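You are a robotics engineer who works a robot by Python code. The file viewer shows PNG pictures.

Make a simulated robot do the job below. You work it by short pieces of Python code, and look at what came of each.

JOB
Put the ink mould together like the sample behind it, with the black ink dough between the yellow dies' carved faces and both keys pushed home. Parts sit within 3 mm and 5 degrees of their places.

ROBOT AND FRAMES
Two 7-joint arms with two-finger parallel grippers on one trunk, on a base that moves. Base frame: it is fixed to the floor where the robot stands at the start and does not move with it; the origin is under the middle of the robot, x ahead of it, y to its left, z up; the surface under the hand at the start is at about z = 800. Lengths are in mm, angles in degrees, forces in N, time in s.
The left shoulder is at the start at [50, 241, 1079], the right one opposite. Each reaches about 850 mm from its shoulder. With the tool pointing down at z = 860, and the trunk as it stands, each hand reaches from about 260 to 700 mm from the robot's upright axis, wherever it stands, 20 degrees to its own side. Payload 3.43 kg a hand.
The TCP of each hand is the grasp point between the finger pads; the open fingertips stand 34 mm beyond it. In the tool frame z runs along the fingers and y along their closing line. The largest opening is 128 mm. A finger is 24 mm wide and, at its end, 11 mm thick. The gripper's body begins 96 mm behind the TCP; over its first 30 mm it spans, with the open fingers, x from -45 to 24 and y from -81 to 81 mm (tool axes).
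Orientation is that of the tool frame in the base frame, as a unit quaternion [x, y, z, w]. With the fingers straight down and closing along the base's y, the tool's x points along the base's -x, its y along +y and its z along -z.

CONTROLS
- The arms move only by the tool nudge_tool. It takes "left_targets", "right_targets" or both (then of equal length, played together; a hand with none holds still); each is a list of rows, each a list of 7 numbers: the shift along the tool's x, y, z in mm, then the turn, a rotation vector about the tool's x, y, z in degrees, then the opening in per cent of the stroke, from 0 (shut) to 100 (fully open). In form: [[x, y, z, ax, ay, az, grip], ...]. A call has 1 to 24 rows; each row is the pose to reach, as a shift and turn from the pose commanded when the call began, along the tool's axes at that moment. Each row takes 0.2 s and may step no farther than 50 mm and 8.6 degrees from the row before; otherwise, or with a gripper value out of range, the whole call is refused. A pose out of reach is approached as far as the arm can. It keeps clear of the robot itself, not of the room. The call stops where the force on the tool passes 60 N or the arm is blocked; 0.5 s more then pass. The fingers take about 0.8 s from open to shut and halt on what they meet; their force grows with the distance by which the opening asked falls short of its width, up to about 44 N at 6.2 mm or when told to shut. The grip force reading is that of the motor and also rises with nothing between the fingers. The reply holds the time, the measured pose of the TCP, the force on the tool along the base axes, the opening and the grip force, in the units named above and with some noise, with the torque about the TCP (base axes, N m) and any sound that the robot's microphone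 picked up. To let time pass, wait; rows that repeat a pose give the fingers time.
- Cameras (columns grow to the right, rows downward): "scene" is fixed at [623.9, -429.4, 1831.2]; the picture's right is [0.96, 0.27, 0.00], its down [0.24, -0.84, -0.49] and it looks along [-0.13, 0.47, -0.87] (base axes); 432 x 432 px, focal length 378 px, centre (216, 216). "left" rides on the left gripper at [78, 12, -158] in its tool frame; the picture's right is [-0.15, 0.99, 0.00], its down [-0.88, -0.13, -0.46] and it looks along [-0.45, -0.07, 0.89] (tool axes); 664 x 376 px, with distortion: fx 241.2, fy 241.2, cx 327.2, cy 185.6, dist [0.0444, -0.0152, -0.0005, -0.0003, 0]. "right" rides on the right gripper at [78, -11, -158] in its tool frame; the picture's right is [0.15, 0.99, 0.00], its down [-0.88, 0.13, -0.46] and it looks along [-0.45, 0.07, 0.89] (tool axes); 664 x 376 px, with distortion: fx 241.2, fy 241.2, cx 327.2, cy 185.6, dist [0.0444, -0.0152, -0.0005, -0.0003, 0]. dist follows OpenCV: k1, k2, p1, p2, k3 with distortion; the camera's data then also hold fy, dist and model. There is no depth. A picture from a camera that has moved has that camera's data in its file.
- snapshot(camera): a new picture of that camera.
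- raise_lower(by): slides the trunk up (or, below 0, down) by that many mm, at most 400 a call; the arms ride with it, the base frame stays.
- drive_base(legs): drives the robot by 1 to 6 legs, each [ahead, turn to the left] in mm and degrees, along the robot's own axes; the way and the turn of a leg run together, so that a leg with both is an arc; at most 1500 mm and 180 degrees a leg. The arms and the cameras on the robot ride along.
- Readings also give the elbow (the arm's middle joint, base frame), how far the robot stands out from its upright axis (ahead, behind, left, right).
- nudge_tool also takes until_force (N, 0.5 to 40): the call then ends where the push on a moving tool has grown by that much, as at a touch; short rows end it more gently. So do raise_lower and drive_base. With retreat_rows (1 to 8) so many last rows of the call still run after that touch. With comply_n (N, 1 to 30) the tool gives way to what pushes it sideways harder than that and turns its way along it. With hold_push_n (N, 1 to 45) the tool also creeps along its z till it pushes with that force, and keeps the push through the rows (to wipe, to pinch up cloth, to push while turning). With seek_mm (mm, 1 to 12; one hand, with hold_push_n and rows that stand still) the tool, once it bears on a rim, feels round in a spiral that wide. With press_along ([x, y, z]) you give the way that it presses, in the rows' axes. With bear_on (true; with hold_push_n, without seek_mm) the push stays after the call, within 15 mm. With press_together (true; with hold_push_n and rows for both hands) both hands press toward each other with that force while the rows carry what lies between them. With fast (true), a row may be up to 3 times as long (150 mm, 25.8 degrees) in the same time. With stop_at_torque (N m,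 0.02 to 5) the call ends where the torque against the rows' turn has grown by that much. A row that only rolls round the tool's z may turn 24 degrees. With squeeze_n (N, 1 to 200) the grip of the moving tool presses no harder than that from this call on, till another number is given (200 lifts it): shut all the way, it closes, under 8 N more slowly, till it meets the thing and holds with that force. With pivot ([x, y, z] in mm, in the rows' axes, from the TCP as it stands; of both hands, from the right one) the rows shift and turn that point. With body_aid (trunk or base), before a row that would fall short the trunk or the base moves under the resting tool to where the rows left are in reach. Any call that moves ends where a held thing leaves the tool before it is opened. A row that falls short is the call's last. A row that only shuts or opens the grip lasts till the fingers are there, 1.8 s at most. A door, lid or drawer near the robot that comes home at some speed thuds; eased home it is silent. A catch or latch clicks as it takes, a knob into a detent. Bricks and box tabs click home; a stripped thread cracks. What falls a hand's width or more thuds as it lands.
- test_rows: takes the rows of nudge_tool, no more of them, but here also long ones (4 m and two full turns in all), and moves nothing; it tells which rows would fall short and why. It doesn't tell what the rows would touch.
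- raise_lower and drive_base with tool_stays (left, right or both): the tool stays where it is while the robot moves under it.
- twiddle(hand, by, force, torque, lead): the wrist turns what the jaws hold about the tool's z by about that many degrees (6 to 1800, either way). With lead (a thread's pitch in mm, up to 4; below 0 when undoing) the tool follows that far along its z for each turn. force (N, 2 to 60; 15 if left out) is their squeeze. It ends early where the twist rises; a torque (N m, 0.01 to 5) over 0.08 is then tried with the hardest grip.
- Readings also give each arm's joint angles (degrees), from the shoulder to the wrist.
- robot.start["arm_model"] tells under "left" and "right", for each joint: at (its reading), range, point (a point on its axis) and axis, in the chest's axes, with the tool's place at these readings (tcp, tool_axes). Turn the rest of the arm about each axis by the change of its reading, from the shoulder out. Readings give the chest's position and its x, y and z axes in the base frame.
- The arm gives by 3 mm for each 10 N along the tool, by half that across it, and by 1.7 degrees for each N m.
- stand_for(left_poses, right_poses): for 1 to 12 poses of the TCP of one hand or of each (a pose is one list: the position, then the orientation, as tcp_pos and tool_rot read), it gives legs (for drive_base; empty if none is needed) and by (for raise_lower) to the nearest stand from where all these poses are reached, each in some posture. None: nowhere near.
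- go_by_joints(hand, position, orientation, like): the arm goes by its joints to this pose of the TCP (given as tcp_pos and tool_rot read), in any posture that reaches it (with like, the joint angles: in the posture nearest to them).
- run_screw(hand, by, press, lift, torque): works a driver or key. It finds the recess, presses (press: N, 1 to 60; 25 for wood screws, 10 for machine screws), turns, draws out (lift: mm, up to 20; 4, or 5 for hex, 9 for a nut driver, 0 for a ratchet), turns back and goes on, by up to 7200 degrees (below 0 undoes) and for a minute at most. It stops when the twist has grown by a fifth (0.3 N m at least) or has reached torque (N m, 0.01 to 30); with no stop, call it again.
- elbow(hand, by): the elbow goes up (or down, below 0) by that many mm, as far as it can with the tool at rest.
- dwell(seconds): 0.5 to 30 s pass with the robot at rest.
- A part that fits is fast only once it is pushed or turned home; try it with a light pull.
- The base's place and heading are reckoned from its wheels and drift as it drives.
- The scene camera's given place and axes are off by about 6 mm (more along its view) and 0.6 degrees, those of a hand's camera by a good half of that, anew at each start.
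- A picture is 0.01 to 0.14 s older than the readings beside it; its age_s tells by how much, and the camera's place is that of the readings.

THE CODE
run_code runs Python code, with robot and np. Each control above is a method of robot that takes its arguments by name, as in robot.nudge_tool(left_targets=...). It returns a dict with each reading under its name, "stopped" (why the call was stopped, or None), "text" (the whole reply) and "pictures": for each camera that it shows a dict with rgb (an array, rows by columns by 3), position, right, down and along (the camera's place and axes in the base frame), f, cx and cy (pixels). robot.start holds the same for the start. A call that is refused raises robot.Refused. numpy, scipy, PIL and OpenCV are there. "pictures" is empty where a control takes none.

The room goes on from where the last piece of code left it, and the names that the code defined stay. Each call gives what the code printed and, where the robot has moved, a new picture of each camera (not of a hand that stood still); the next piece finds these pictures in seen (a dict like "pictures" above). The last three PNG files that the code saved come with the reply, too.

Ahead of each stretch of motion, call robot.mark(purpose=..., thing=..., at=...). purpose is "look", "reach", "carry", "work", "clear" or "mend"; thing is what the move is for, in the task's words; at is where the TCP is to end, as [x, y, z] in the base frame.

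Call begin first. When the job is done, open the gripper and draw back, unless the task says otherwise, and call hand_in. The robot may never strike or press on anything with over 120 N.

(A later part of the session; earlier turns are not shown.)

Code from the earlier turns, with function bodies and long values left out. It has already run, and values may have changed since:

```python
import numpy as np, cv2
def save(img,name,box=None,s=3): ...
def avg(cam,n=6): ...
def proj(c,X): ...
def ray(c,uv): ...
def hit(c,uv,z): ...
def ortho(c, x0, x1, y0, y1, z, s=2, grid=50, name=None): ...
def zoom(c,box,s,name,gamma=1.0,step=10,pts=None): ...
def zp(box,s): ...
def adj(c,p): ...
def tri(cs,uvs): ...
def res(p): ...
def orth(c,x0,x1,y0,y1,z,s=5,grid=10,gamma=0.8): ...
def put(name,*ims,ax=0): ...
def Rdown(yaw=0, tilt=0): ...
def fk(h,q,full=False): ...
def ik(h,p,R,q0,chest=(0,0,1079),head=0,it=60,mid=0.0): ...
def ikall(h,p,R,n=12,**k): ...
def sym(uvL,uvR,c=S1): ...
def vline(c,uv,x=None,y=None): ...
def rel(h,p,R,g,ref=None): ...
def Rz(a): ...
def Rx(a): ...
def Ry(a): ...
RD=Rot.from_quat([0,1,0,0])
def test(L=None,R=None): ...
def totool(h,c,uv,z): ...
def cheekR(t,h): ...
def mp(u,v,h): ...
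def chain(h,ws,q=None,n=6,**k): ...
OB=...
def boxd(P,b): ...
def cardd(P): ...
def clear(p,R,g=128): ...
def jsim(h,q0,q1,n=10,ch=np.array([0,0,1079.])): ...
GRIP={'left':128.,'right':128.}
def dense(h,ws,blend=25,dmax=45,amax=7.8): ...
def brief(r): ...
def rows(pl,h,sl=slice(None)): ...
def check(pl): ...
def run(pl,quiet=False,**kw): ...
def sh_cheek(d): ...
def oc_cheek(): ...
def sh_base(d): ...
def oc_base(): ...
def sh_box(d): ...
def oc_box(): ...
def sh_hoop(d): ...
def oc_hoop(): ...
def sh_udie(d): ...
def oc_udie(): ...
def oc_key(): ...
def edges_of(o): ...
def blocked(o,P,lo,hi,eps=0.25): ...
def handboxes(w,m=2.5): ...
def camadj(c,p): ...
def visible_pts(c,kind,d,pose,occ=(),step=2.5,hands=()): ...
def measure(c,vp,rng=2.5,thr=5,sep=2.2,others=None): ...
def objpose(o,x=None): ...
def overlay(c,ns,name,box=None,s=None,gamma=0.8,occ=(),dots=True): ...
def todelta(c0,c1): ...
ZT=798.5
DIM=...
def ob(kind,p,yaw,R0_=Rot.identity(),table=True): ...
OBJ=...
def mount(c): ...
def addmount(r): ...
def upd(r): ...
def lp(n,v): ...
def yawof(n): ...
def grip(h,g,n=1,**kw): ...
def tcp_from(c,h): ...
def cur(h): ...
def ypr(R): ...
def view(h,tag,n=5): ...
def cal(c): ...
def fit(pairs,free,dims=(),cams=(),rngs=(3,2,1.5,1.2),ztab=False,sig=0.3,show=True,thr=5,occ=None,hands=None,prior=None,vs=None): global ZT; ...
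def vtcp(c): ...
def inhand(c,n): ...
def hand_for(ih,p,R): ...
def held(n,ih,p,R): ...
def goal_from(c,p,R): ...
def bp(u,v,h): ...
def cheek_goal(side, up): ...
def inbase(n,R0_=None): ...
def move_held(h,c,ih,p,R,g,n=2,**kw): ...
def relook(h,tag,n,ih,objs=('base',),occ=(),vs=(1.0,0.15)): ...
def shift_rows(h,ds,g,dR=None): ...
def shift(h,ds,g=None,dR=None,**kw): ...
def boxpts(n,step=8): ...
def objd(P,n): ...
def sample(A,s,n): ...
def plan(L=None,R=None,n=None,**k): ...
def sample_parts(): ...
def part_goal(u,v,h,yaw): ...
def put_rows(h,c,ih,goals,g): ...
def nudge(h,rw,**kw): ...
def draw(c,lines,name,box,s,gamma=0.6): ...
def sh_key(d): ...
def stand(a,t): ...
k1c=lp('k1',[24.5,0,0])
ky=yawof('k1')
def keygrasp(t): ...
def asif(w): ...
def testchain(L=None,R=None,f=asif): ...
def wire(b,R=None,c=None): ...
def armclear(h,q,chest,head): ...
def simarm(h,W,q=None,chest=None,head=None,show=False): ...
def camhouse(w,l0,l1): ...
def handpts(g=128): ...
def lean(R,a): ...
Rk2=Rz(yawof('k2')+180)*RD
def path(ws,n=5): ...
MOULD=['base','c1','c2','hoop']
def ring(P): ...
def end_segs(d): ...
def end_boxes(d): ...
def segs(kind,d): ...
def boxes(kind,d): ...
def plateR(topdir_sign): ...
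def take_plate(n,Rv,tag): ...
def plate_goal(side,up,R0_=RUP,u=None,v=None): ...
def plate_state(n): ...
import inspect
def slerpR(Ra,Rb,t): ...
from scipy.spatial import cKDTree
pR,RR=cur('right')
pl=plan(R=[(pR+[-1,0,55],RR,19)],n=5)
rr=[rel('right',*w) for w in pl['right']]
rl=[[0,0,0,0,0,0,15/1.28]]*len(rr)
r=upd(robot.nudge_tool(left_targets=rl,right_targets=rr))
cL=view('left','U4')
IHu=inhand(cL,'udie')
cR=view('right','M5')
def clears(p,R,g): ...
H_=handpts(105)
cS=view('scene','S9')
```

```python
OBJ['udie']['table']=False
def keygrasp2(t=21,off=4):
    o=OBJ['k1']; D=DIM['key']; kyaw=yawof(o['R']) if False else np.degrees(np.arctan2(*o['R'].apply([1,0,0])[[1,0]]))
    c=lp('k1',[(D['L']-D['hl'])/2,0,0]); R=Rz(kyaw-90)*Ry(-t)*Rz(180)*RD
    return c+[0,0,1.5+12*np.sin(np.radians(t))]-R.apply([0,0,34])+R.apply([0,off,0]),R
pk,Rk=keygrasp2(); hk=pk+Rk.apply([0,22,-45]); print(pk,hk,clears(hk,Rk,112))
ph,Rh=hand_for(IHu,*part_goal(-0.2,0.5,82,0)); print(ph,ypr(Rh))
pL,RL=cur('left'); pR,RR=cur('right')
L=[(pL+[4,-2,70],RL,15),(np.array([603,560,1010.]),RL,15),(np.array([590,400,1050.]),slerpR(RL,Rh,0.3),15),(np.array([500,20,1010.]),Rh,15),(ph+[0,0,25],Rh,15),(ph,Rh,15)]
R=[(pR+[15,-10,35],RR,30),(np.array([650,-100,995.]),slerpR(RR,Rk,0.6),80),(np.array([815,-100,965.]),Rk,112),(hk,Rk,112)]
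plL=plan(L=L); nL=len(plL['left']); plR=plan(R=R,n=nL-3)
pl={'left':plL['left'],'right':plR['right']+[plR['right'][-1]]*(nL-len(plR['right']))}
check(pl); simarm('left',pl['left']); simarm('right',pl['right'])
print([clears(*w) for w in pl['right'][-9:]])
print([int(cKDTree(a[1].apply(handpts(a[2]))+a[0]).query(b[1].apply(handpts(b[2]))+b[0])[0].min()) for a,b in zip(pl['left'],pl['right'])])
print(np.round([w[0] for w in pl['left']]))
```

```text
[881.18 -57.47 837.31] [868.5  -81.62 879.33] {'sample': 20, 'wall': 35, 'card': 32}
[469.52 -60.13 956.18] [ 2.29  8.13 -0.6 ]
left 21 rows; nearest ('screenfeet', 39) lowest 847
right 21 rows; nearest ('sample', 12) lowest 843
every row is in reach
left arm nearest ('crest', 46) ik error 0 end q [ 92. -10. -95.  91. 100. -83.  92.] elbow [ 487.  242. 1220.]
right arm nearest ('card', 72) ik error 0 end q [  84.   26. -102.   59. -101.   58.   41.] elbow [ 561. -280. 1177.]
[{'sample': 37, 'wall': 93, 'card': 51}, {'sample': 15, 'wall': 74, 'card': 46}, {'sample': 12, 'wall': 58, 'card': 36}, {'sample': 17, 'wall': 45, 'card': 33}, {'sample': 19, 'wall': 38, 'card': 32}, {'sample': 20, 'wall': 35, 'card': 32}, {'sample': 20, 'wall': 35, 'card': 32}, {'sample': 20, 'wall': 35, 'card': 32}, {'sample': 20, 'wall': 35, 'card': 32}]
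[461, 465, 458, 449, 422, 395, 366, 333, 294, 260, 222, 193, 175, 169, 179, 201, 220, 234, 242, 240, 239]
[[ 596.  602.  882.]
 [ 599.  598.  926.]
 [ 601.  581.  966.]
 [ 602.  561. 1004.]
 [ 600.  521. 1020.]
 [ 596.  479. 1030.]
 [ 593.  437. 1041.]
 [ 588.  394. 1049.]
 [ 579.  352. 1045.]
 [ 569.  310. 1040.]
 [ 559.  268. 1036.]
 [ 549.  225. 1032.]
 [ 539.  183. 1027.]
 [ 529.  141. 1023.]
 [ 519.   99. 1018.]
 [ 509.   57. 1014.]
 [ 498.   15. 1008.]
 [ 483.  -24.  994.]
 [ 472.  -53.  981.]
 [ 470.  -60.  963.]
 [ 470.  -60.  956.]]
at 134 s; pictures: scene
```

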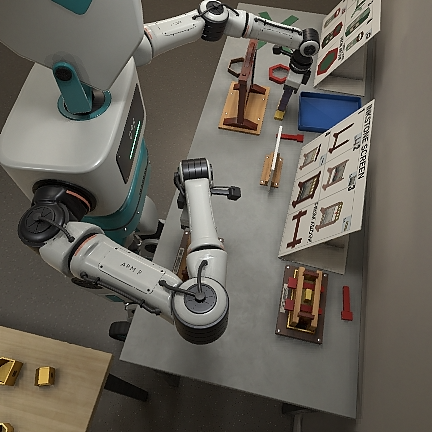

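```python
R=[(pR+[15,-10,35],RR,30),(np.array([650,-100,995.]),slerpR(RR,Rk,0.6),80),(np.array([850,-97,975.]),Rk,112),(hk,Rk,112)]
plR=plan(R=R,n=nL-3)
pl={'left':plL['left'],'right':plR['right']+[plR['right'][-1]]*(nL-len(plR['right']))}
print([clears(*w) for w in pl['right'][-10:-3]])
if check(pl):
    robot.mark(purpose='carry',thing='upper die to the mould (right hand heads for the far key)',at=[float(v) for v in ph])
    r=run(pl)
    cL=relook('left','U5','udie',IHu,objs=MOULD+['e1','e2'],occ=['ldie','dough'])
    overlay(cL,MOULD+['e1','e2','udie'],'a.png',box=(230,70,430,220),s=5,occ=['udie','ldie','dough'])
    cR=view('right','K1a'); overlay(cR,['k1'],'b.png',box=(230,70,430,220),s=5)
```

```text
[{'sample': 54, 'wall': 97, 'card': 53}, {'sample': 50, 'wall': 69, 'card': 49}, {'sample': 38, 'wall': 50, 'card': 43}, {'sample': 28, 'wall': 44, 'card': 36}, {'sample': 23, 'wall': 39, 'card': 33}, {'sample': 20, 'wall': 36, 'card': 32}, {'sample': 20, 'wall': 35, 'card': 32}]
left 21 rows; nearest ('screenfeet', 39) lowest 847
right 21 rows; nearest ('sample', 20) lowest 843
every row is in reach
t 138.5 stopped: None
  left [470.7, -60.6, 954.3] ypr [ 2.5   7.81 -0.4 ] F [-0.9, 0.4, -0.7] M [0.03, 0.02, 0.0] w 27.2 gf 44.1 q [ 92. -10. -96.  92. 100. -83.  93.]
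  right [866.8, -78.0, 877.3] ypr [-171.32   21.03    0.21] F [0.3, 0.5, -0.2] M [-0.01, 0.02, 0.03] w 111.9 gf 0.0 q [  84.   26. -102.   60. -102.   58.   41.]
  ["left joints allow a turn about the tool's z of: [260.0, -80.0]", "right joints allow a turn about the tool's z of: [130.0, -210.0]", 'chest position: [169.5, 15.1, 1208.7]']
U5/base:153,0.17 U5/c1:86,0.19 U5/c2:12,0.40 U5/hoop:25,0.20 U5/e1:11,0.49 U5/e2:8,0.32
  U5 tcp shift [-2.07 -0.11 -0.25] turn [-0.15 -0.3  -0.09]
-> udie in base [ 1.04  0.64 80.76] [ 0.19 -0.68 -0.08]
at 138 s; pictures: scene, right, left, a.png, b.png
```

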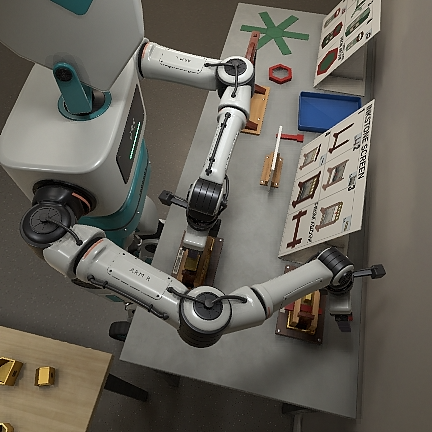

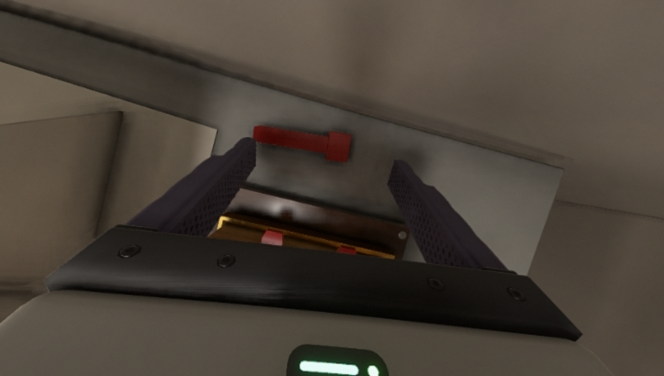

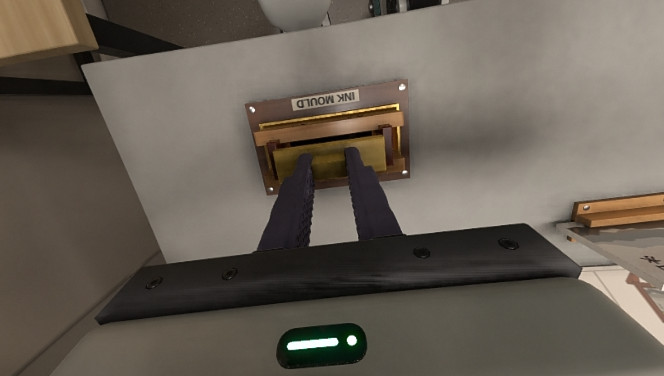

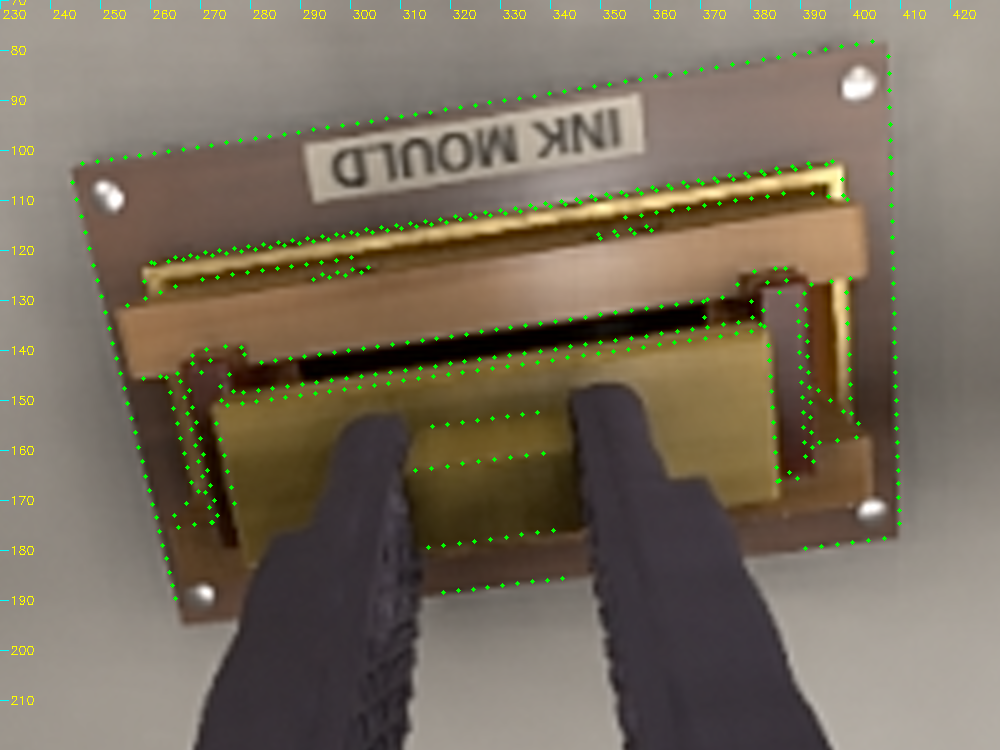

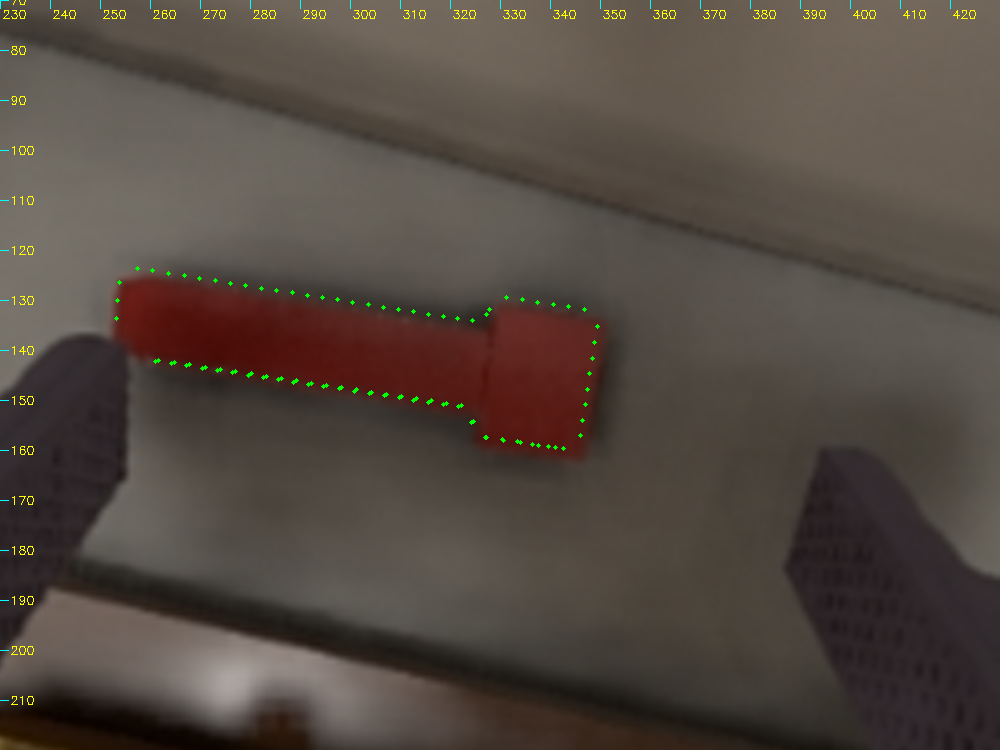

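```python
robot.mark(purpose='carry',thing='upper die into the mould',at=[float(v) for v in hand_for(IHu,*part_goal(-0.2,0.5,23,0))[0]])
goals=[part_goal(-0.2,0.5,h,0) for h in (79,76,72,68,65,63.5)]
rw=put_rows('left',cL,IHu,goals,15)
r=nudge('left',rw,until_force=5)
cL=relook('left','U6','udie',IHu,objs=MOULD,occ=['ldie','dough','e1','e2'])
overlay(cL,MOULD+['udie'],'a.png',box=(230,70,430,220),s=5,occ=['udie','ldie','dough','e1','e2'])
```

```text
t 140.1 stopped: None
  left [470.7, -60.5, 936.5] ypr [ 2.52  8.49 -0.16] F [0.5, 1.0, 0.6] M [-0.01, -0.02, 0.0] w 27.2 gf 44.4 q [ 91. -10. -98.  90.  99. -82.  92.]
  right [867.6, -79.9, 876.5] ypr [-171.32   21.03    0.21] F [0.3, -0.6, 0.6] M [0.01, 0.0, -0.02] w 111.9 gf 0.1 q [  84.   26. -102.   60. -102.   58.   41.]
  ["left joints allow a turn about the tool's z of: [260.0, -80.0]", 'chest position: [170.0, 15.6, 1211.7]']
U6/base:155,0.20 U6/c1:91,0.15 U6/c2:12,0.57 U6/hoop:27,0.10
  U6 tcp shift [-0.7  -0.82 -0.44] turn [-0.04 -0.14 -0.05]
-> udie in base [ 0.11  0.7  62.99] [0.14 0.41 0.42]
at 140 s; pictures: scene, left, a.png
```

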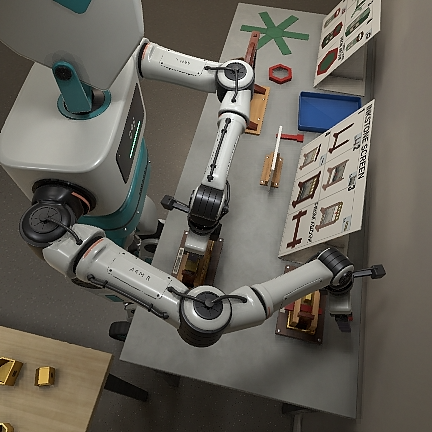

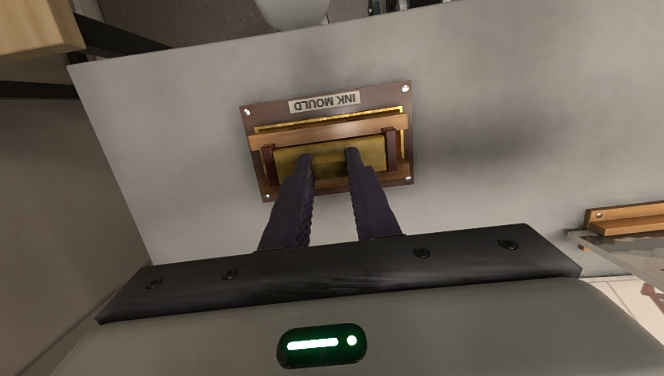

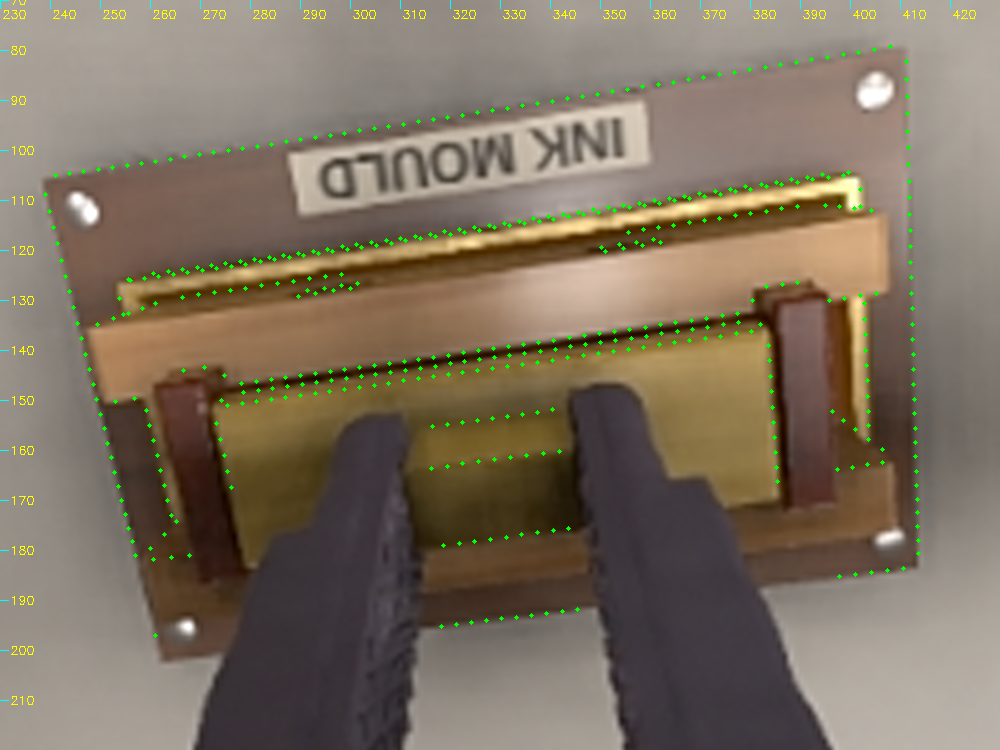

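```python
goals=[part_goal(-0.15,0.6,h,0) for h in (61,58,54,49,44,39,34,30,27,25,23,21.5,20,18.5,17)]
rw=put_rows('left',cL,IHu,goals,15)
r=nudge('left',rw,until_force=8)
cL=relook('left','U7','udie',IHu,objs=MOULD,occ=['ldie','dough','e1','e2'])
overlay(cL,MOULD+['udie'],'a.png',box=(210,70,450,240),s=4,occ=['udie','ldie','dough','e1','e2'])
```

```text
t 143.5 stopped: stopped in row 15 (left hand): the force on the tool changed by as much as was asked; the commanded pose now lies on the row's line, as far along as the tool got
  left [468.7, -59.8, 897.3] ypr [ 2.04  8.15 -0.43] F [0.7, -1.0, 1.6] M [0.1, -0.02, 0.0] w 27.2 gf 44.1 q [  86.  -11. -102.   89.   95.  -78.   91.]
  right [867.4, -79.7, 876.6] ypr [-171.32   21.03    0.21] F [0.5, -0.1, 0.5] M [0.0, 0.0, -0.01] w 111.9 gf 0.0 q [  84.   26. -102.   60. -102.   58.   41.]
  ["left joints allow a turn about the tool's z of: [260.0, -80.0]", 'chest position: [169.9, 15.6, 1211.6]', "stopped in row 15 (left hand): the force on the tool changed by as much as was asked; the commanded pose now lies on the row's line, as far along as the tool got"]
U7/base:174,0.28 U7/c1:114,0.18 U7/c2:25,0.89 U7/hoop:19,0.24
  U7 tcp shift [ 0.1  -0.37  1.21] turn [-0.4   0.2   0.02]
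-> udie in base [-0.19  0.44 23.32] [-0.38  0.3  -0.21]
at 144 s; pictures: scene, left, a.png
```

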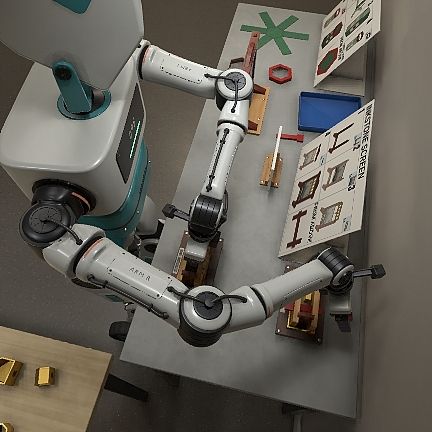

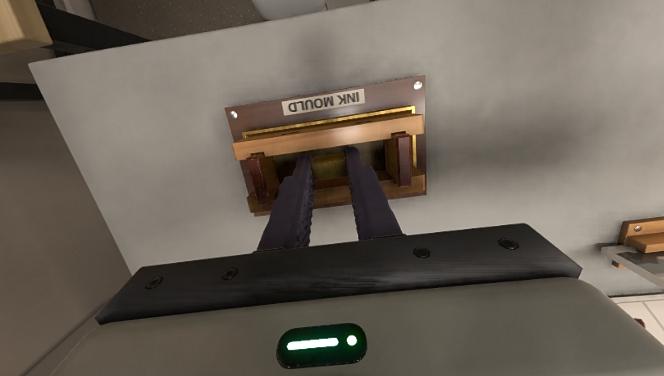

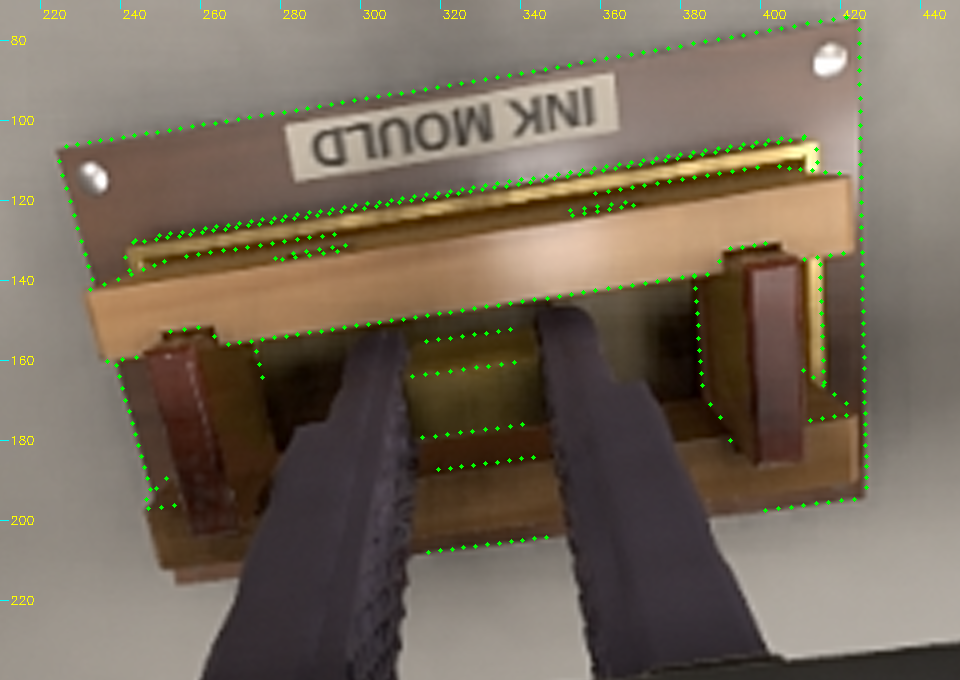

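```python
OBJ['udie']['p'],OBJ['udie']['R']=part_goal(-0.2,0.5,22.8,0)
cR=view('right','K1b')
_=fit([(cR,['k1'])],{},vs=(2,0.3),rngs=(3,2,1.2))
overlay(cR,['k1'],'b.png',box=(230,100,380,190),s=7,gamma=0.6)
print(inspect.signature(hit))
for px in [(217,129),(208,160),(120,110),(300,108),(400,131)]:
    print(px,hit(cR,px,ZT) if True else None)
zoom(cR,(0,40,330,260),3,'a.png',gamma=0.6,step=20)
```

```text
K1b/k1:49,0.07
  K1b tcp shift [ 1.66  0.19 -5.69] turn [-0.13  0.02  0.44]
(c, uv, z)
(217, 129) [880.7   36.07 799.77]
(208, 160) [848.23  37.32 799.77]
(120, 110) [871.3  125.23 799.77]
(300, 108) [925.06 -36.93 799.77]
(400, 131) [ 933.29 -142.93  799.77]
at 144 s; pictures: b.png, a.png
```

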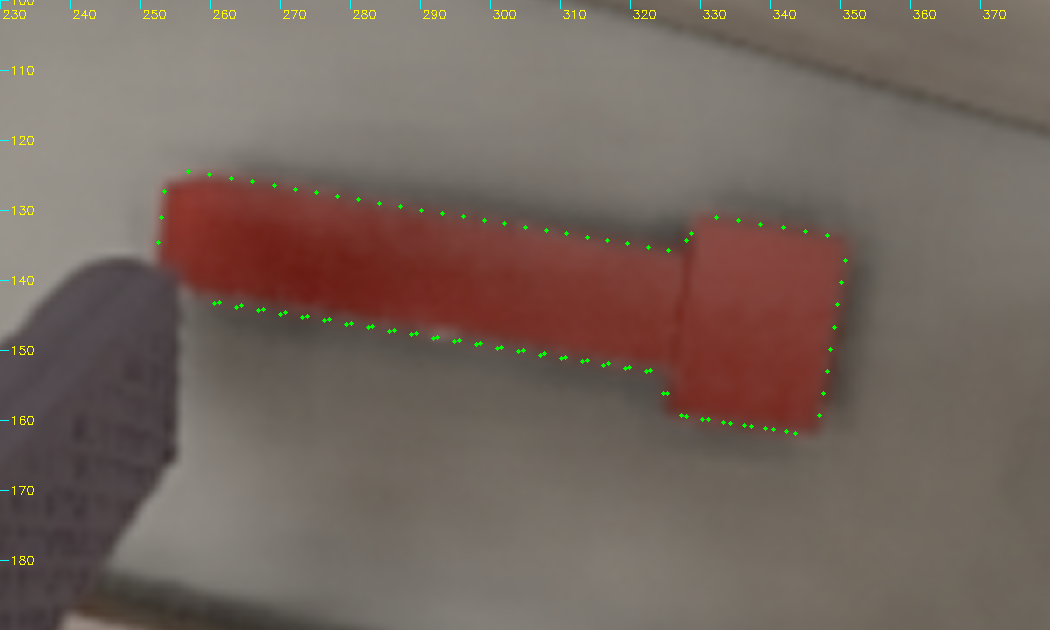

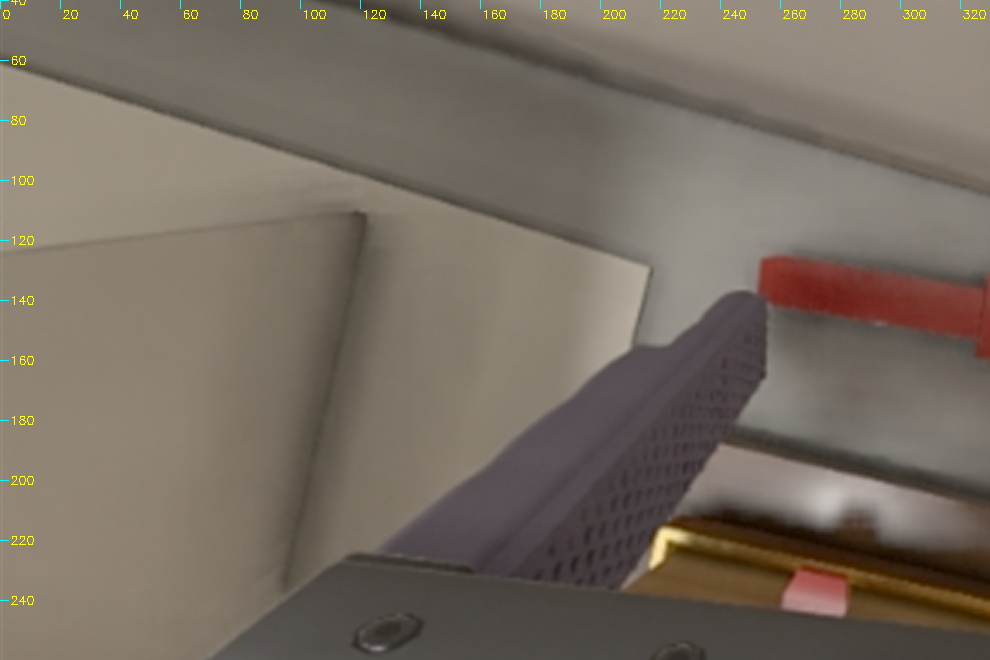

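```python
pk,Rk=keygrasp2(21,2.5)
g_,Rg_=goal_from(cR,pk,Rk); g_=g_-[0,0,3.0]
print(g_,ypr(Rg_),clears(pk,Rk,112))
pl=plan(R=[(g_+Rg_.apply([0,0,-20]),Rg_,112),(g_,Rg_,112)],n=8,blend=8)
print(np.round([w[0] for w in pl['right']],1))
if check(pl):
    rr=[rel('right',*w) for w in pl['right']]; rl=[[0,0,0,0,0,0,38/1.28]]*len(rr)
    robot.mark(purpose='reach',thing='far key, by its ends (left hand lets go of the upper die)',at=[float(v) for v in g_])
    r=upd(robot.nudge_tool(left_targets=rl,right_targets=rr,until_force=5)); GRIP['left']=38; GRIP['right']=112; brief(r)
    cR=view('right','K1c'); _=fit([(cR,['k1'])],{},vs=(2,0.3),rngs=(3,2,1.2))
    ih=inhand(cR,'k1'); print('key centre in tool',ih[0]+ih[1].apply([24.3,0,5]))
    overlay(cR,['k1'],'b.png',box=(230,100,420,200),s=5,gamma=0.6)
```

```text
[879.48 -56.2  840.06] [-171.95   21.04   -0.13] {'sample': 19, 'wall': 23, 'card': 15}
[[867.  -74.9 875.2]
 [868.8 -69.1 869.8]
 [870.5 -63.3 864.3]
 [872.6 -58.3 858.2]
 [875.4 -56.8 850.7]
 [877.7 -56.5 844.6]
 [879.  -56.3 841.2]
 [879.5 -56.2 840.1]]
right 8 rows; nearest ('card', 12) lowest 804
every row is in reach
t 146.0 stopped: None
  left [467.0, -59.6, 896.8] ypr [ 1.88  8.05 -1.02] F [0.4, 0.0, -0.7] M [-0.02, -0.01, -0.01] w 37.7 gf 0.0 q [  86.  -10. -102.   90.   95.  -78.   91.]
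  right [881.9, -57.6, 837.1] ypr [-172.     20.81   -0.28] F [-0.4, -1.5, -0.3] M [-0.04, 0.01, 0.0] w 111.9 gf 0.0 q [  79.   17. -101.   46. -100.   55.   37.]
  ["left joints allow a turn about the tool's z of: [260.0, -80.0]", "right joints allow a turn about the tool's z of: [130.0, -210.0]", 'chest position: [169.9, 15.6, 1211.7]']
K1c/k1:94,0.16
  K1c tcp shift [1.15 1.86 1.14] turn [0.23 0.04 0.67]
key centre in tool [-0.95 -1.05 37.1 ]
at 146 s; pictures: scene, right, left, b.png
```

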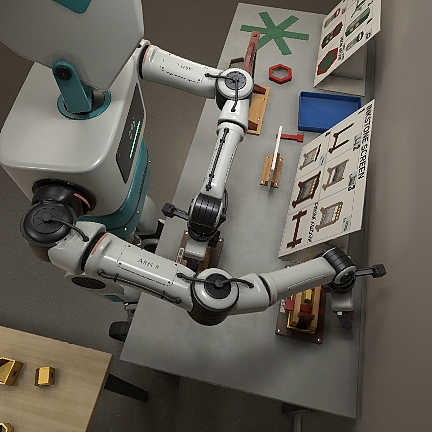

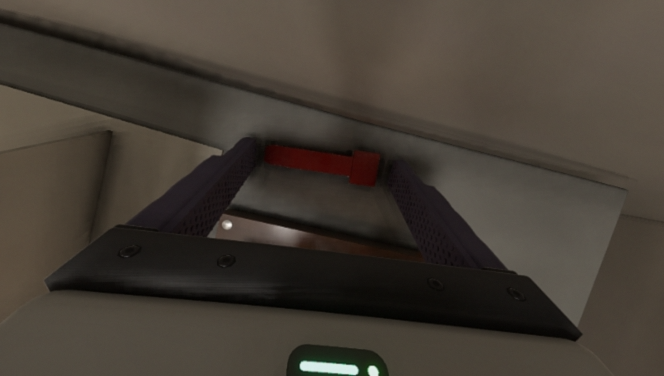

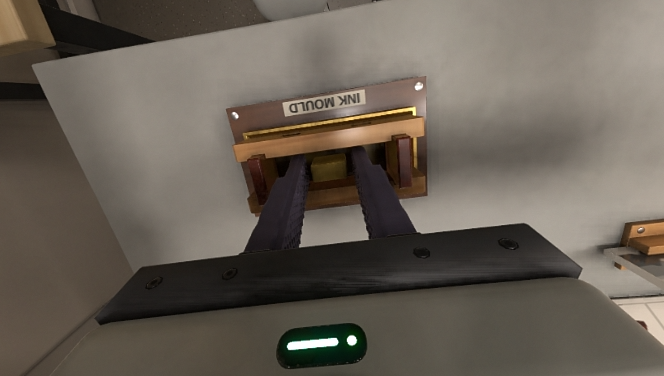

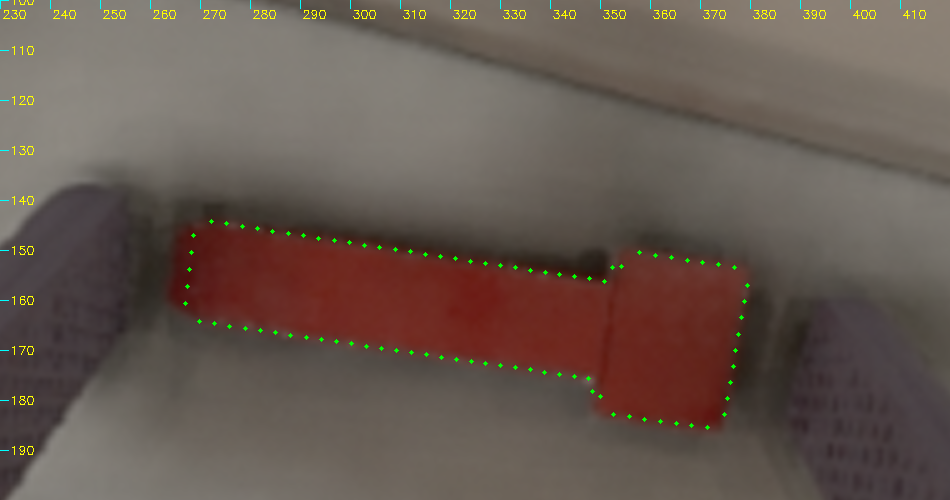

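```python
pR,RR=cur('right')
rw=[rel('right',pR+np.array(d),RR,108) for d in ([2.5,0.4,-1],[4,0.6,-2.2],[4,0.6,-3.4],[4,0.6,-4.6],[4,0.6,-5.8])]
robot.mark(purpose='reach',thing='far key, by its ends',at=[float(v) for v in pR+[4,0.6,-3]])
r=nudge('right',rw,until_force=3)
cR=view('right','K1d'); _=fit([(cR,['k1'])],{},vs=(2,0.3),rngs=(3,2,1.2))
ih=inhand(cR,'k1'); print('key centre in tool',ih[0]+ih[1].apply([24.3,0,5]))
overlay(cR,['k1'],'b.png',box=(230,100,420,200),s=5,gamma=0.6)
```

```text
t 147.5 stopped: stopped in row 5 (right hand): the force on the tool changed by as much as was asked; the commanded pose now lies on the row's line, as far along as the tool got
  left [466.9, -59.5, 896.8] ypr [ 1.88  8.05 -1.02] F [-0.5, 0.4, 0.2] M [-0.01, 0.0, -0.01] w 37.7 gf 0.0 q [  86.  -10. -102.   90.   95.  -78.   91.]
  right [885.8, -57.3, 837.1] ypr [-171.98   20.92   -0.15] F [0.9, -0.6, 0.1] M [-0.01, 0.03, 0.0] w 107.9 gf 0.1 q [  78.   16. -101.   43. -100.   54.   35.]
  ["right joints allow a turn about the tool's z of: [140.0, -200.0]", 'chest position: [169.9, 15.6, 1211.6]', "stopped in row 5 (right hand): the force on the tool changed by as much as was asked; the commanded pose now lies on the row's line, as far along as the tool got"]
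K1d/k1:92,0.18
  K1d tcp shift [0.62 1.94 1.07] turn [0.29 0.05 0.6 ]
key centre in tool [-4.22 -1.24 33.97]
at 148 s; pictures: scene, right, b.png
```

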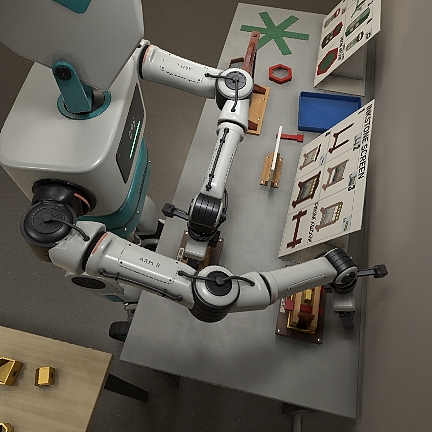

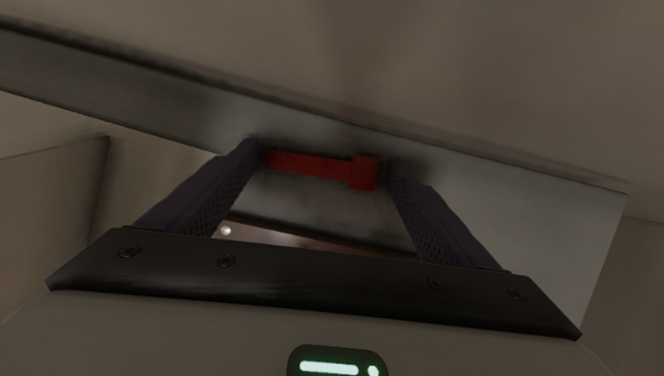

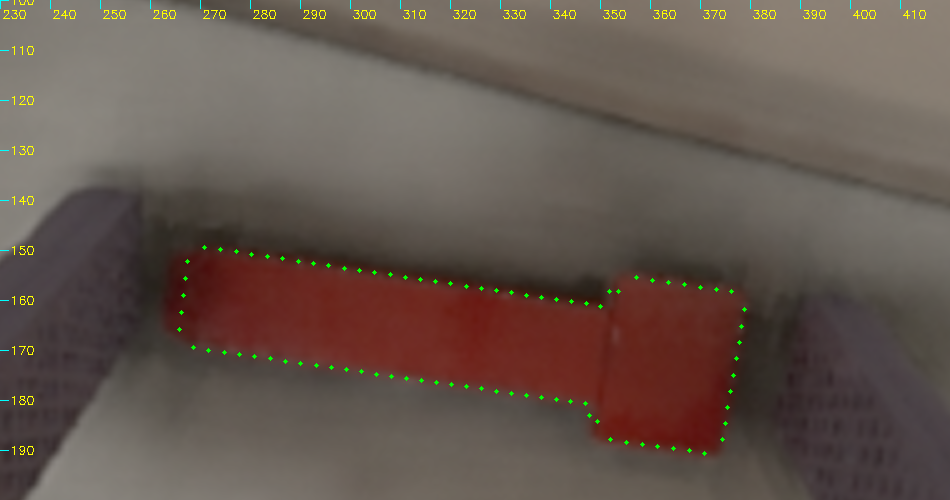

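```python
pL,RL=cur('left')
pl=plan(L=[(pL+[0.5,0,50],RL,38)],n=6)
rl=[rel('left',*w) for w in pl['left']]; rr=[[0,0,0,0,0,0,75/1.28]]*len(rl)
robot.mark(purpose='clear',thing='upper die (right hand grips the far key)',at=[float(v) for v in pL+[0.5,0,50]])
r=upd(robot.nudge_tool(left_targets=rl,right_targets=rr,squeeze_n=20)); GRIP['right']=75; brief(r)
cR=view('right','K1e'); cL=view('left','M6')
_=fit([(cR,['k1'])],{},vs=(2,0.5),rngs=(4,3,2,1.2))
overlay(cR,['k1'],'b.png',box=(230,100,420,200),s=5,gamma=0.6)
_=fit([(cL,MOULD)],{},vs=(1,0.15),rngs=(2.5,1.5,1.2),occ=['e1','e2','udie'])
overlay(cL,MOULD+['udie'],'a.png',box=(230,70,430,220),s=5,occ=['udie','e1','e2'],gamma=0.6)
```

```text
t 149.2 stopped: None
  left [467.3, -58.3, 948.6] ypr [ 1.88  8.05 -1.02] F [-0.4, 0.1, 0.9] M [0.0, -0.01, 0.0] w 37.7 gf 0.1 q [ 91.  -9. -96.  92.  99. -82.  92.]
  right [885.6, -57.5, 837.0] ypr [-171.97   21.39   -0.12] F [0.4, 0.3, 3.2] M [-0.04, -0.02, 0.03] w 93.1 gf 17.3 q [  78.   16. -101.   44. -100.   54.   36.]
  ["left joints allow a turn about the tool's z of: [260.0, -80.0]", "right joints allow a turn about the tool's z of: [140.0, -200.0]", 'chest position: [169.7, 15.6, 1211.7]']
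K1e/k1:89,0.19
  K1e tcp shift [0.43 3.63 1.8 ] turn [0.7  0.17 0.6 ]
M6/base:152,0.19 M6/c1:85,0.20 M6/c2:22,0.16 M6/hoop:24,0.18
  M6 tcp shift [-0.15  0.18 -0.59] turn [-0.05 -0.18 -0.  ]
at 149 s; pictures: scene, right, left, b.png, a.png
```

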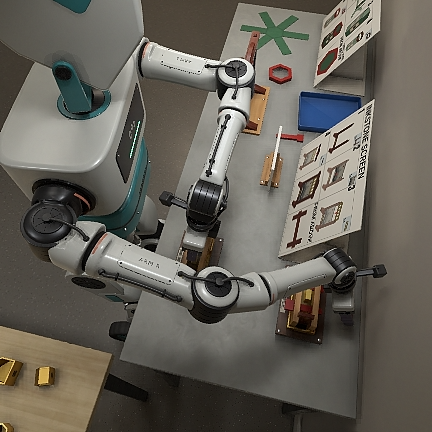

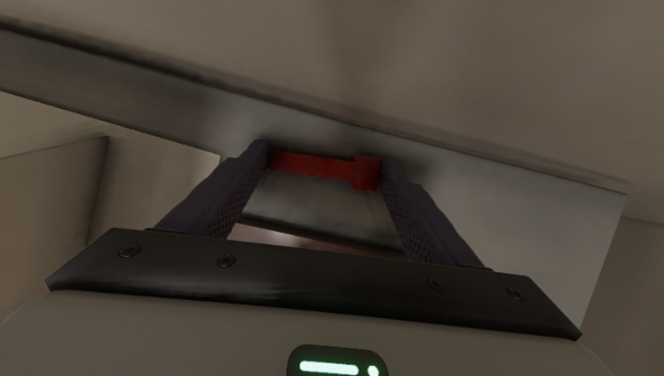

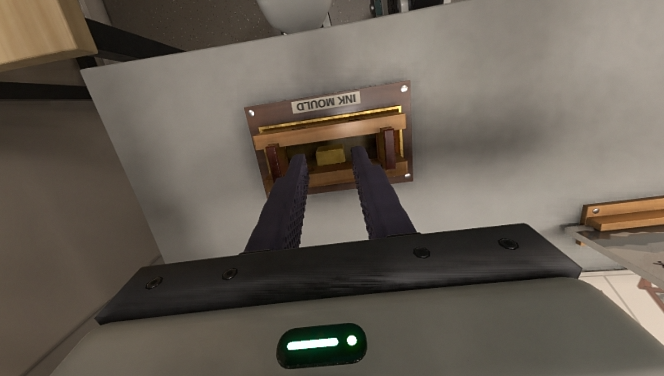

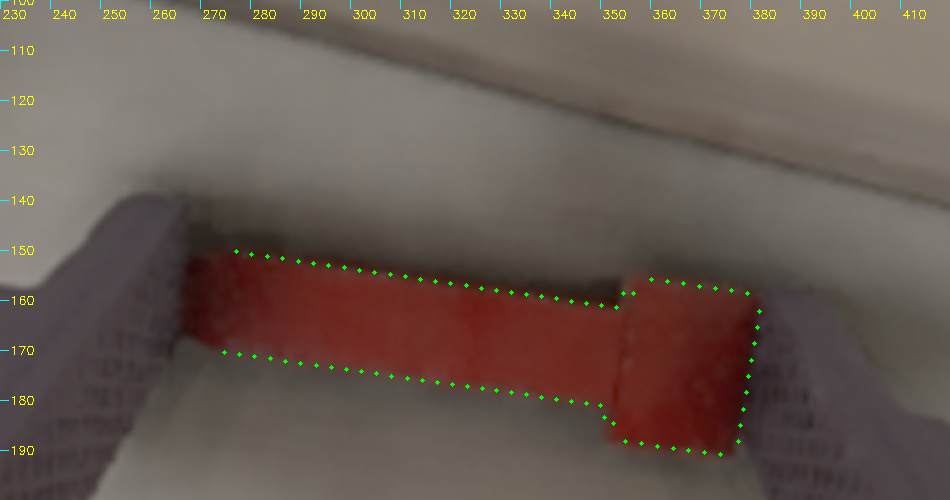

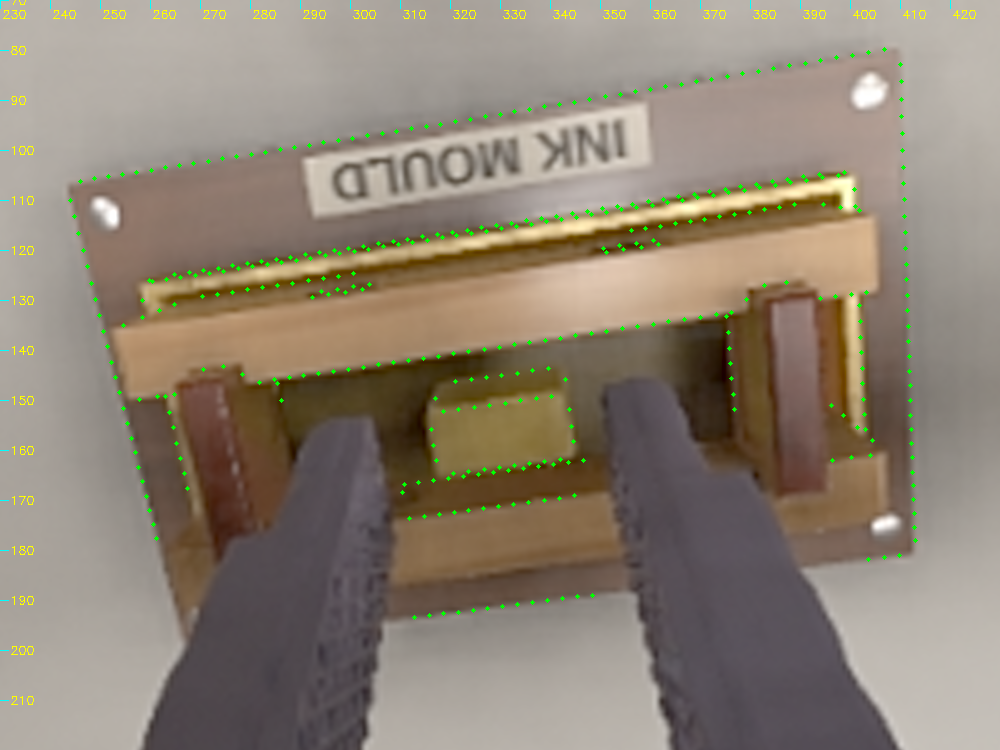

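```python
DIM['key']['L']=72.3; DIM['key']['hl']=21.5
_=fit([(cR,['k1'])],{},vs=(2,0.5),rngs=(2,1.2))
IHk=inhand(cR,'k1'); print(IHk[0],np.round(IHk[1].as_matrix(),2)); OBJ['k1']['table']=False
pR,RR=cur('right'); pL,RL=cur('left')
Rs=Rz(-45)*RR                      # same lean, turned
kc=np.array([640,-200.,0]); off=RR.apply(IHk[0]+IHk[1].apply([25.4,0,0]))
ps=kc-Rz(-45).apply(off); ps[2]=pR[2]
print(ps,ypr(Rs))
R=[(pR+[-2,-3,25],RR,75),(pR+[-12,-30,125],RR,75),(np.array([720,-170,965.]),slerpR(RR,Rs,0.6),75),(ps+[0,0,50],Rs,75),(ps+[0,0,8],Rs,75)]
print(ypr(Rk2)); k2h=lp('k2',[-13,0,0]); pk2=k2h+[0,0,2+34]-Rk2.apply([0,1,0]); hk2=pk2+[0,-3,45]
L=[(pL+[10,15,35],RL,38),(np.array([600,300,1020.]),slerpR(RL,Rk2,0.7),38),(np.array([668,475,990.]),Rk2,38),(hk2,Rk2,38)]
pl=plan(L=L,R=R); check(pl); simarm('left',pl['left']+[(pk2,Rk2,38)]); simarm('right',pl['right'])
print([clears(*w) for w in pl['right'][:10]])
print([int(cKDTree(a[1].apply(handpts(a[2]))+a[0]).query(b[1].apply(handpts(b[2]))+b[0])[0].min()) for a,b in zip(pl['left'],pl['right'])])
print(clear(pk2,Rk2,38),clears(pk2,Rk2,38))
kp=lambda w:(w[1].apply(IHk[0]+IHk[1].apply(np.array([[x,y,0] for x in (-21,0,25,50,72) for y in (-13,13)])))+w[0])
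print([round(boxd(kp(w),OB['sample'])) for w in pl['right']])
```

```text
K1e/k1:89,0.19
  K1e tcp shift [0.46 3.37 1.55] turn [0.63 0.17 0.61]
[-5.81 25.39 37.93] [[-0.   -0.93  0.37]
 [-1.   -0.   -0.01]
 [ 0.01 -0.37 -0.93]]
[ 633.12 -194.93  835.99] [143.02  21.49  -0.11]
[7.9 0.  0. ]
left 18 rows; nearest ('tray', 20) lowest 847
right 18 rows; nearest ('card', 14) lowest 808
every row is in reach
left arm nearest ('crest', 20) ik error 0 end q [ 78.  39. -97.  51.  92. -73.  11.] elbow [ 391.  481. 1158.]
right arm nearest ('card', 50) ik error 0 end q [  84.   53. -113.  119. -127.   79.  123.] elbow [ 498. -411. 1183.]
[{'sample': 29, 'wall': 23, 'card': 15}, {'sample': 34, 'wall': 26, 'card': 14}, {'sample': 41, 'wall': 29, 'card': 20}, {'sample': 49, 'wall': 31, 'card': 28}, {'sample': 52, 'wall': 41, 'card': 36}, {'sample': 41, 'wall': 67, 'card': 53}, {'sample': 36, 'wall': 92, 'card': 73}, {'sample': 37, 'wall': 115, 'card': 93}, {'sample': 38, 'wall': 139, 'card': 113}, {'sample': 38, 'wall': 162, 'card': 133}]
[257, 237, 213, 190, 175, 168, 180, 209, 249, 295, 337, 377, 420, 462, 471, 474, 476, 476]
('card', 3, 802) {'sample': 421, 'wall': 214, 'card': 3}
[51, 49, 46, 44, 46, 36, 34, 35, 35, 36, 31, 14, 19, 38, 54, 56, 57, 57]
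at 149 s; pictures: scene
```

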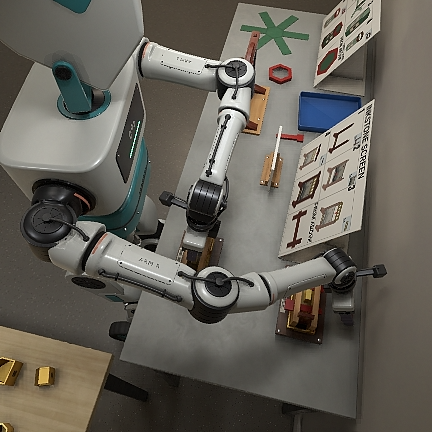

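```python
R=[(pR+[-2,-3,25],RR,75),(pR+[-12,-30,125],RR,75),(np.array([690,-185,965.]),slerpR(RR,Rs,0.7),75),(ps+[0,0,50],Rs,75),(ps+[0,0,8],Rs,75)]
pl=plan(L=L,R=R,n=20)
print([round(boxd(kp(w),OB['sample'])) for w in pl['right']])
if check(pl):
    robot.mark(purpose='carry',thing='far key to free table, to grip it by its head (left hand heads for the other key)',at=[float(v) for v in ps])
    r=run(pl)
    cR=view('right','K1f'); held('k1',IHk,cR['tcp'],cR['R']); overlay(cR,['k1'],'b.png',box=(230,100,420,220),s=5,gamma=0.7)
    cL=view('left','K2a'); overlay(cL,['k2'],'a.png',box=(230,40,430,240),s=5,gamma=0.8)
```

```text
[52, 49, 47, 44, 46, 41, 34, 34, 35, 35, 36, 36, 34, 25, 32, 45, 55, 56, 57, 57]
left 20 rows; nearest ('tray', 20) lowest 847
right 20 rows; nearest ('card', 14) lowest 808
every row is in reach
t 153.6 stopped: None
  left [678.4, 484.5, 879.9] ypr [ 8.02 -0.01  0.11] F [0.7, -0.1, 0.3] M [-0.01, 0.01, 0.02] w 37.7 gf 0.0 q [ 83.  41. -97.  56.  92. -78.  13.]
  right [634.2, -196.3, 844.5] ypr [143.02  21.21   0.2 ] F [0.5, -0.1, -0.5] M [0.0, 0.03, -0.01] w 93.1 gf 16.9 q [  83.   53. -111.  119. -127.   79.  122.]
  ["left joints allow a turn about the tool's z of: [180.0, -160.0]", "right joints allow a turn about the tool's z of: [60.0, -300.0]", 'chest position: [169.9, 15.5, 1212.2]']
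at 154 s; pictures: scene, right, left, b.png, a.png
```

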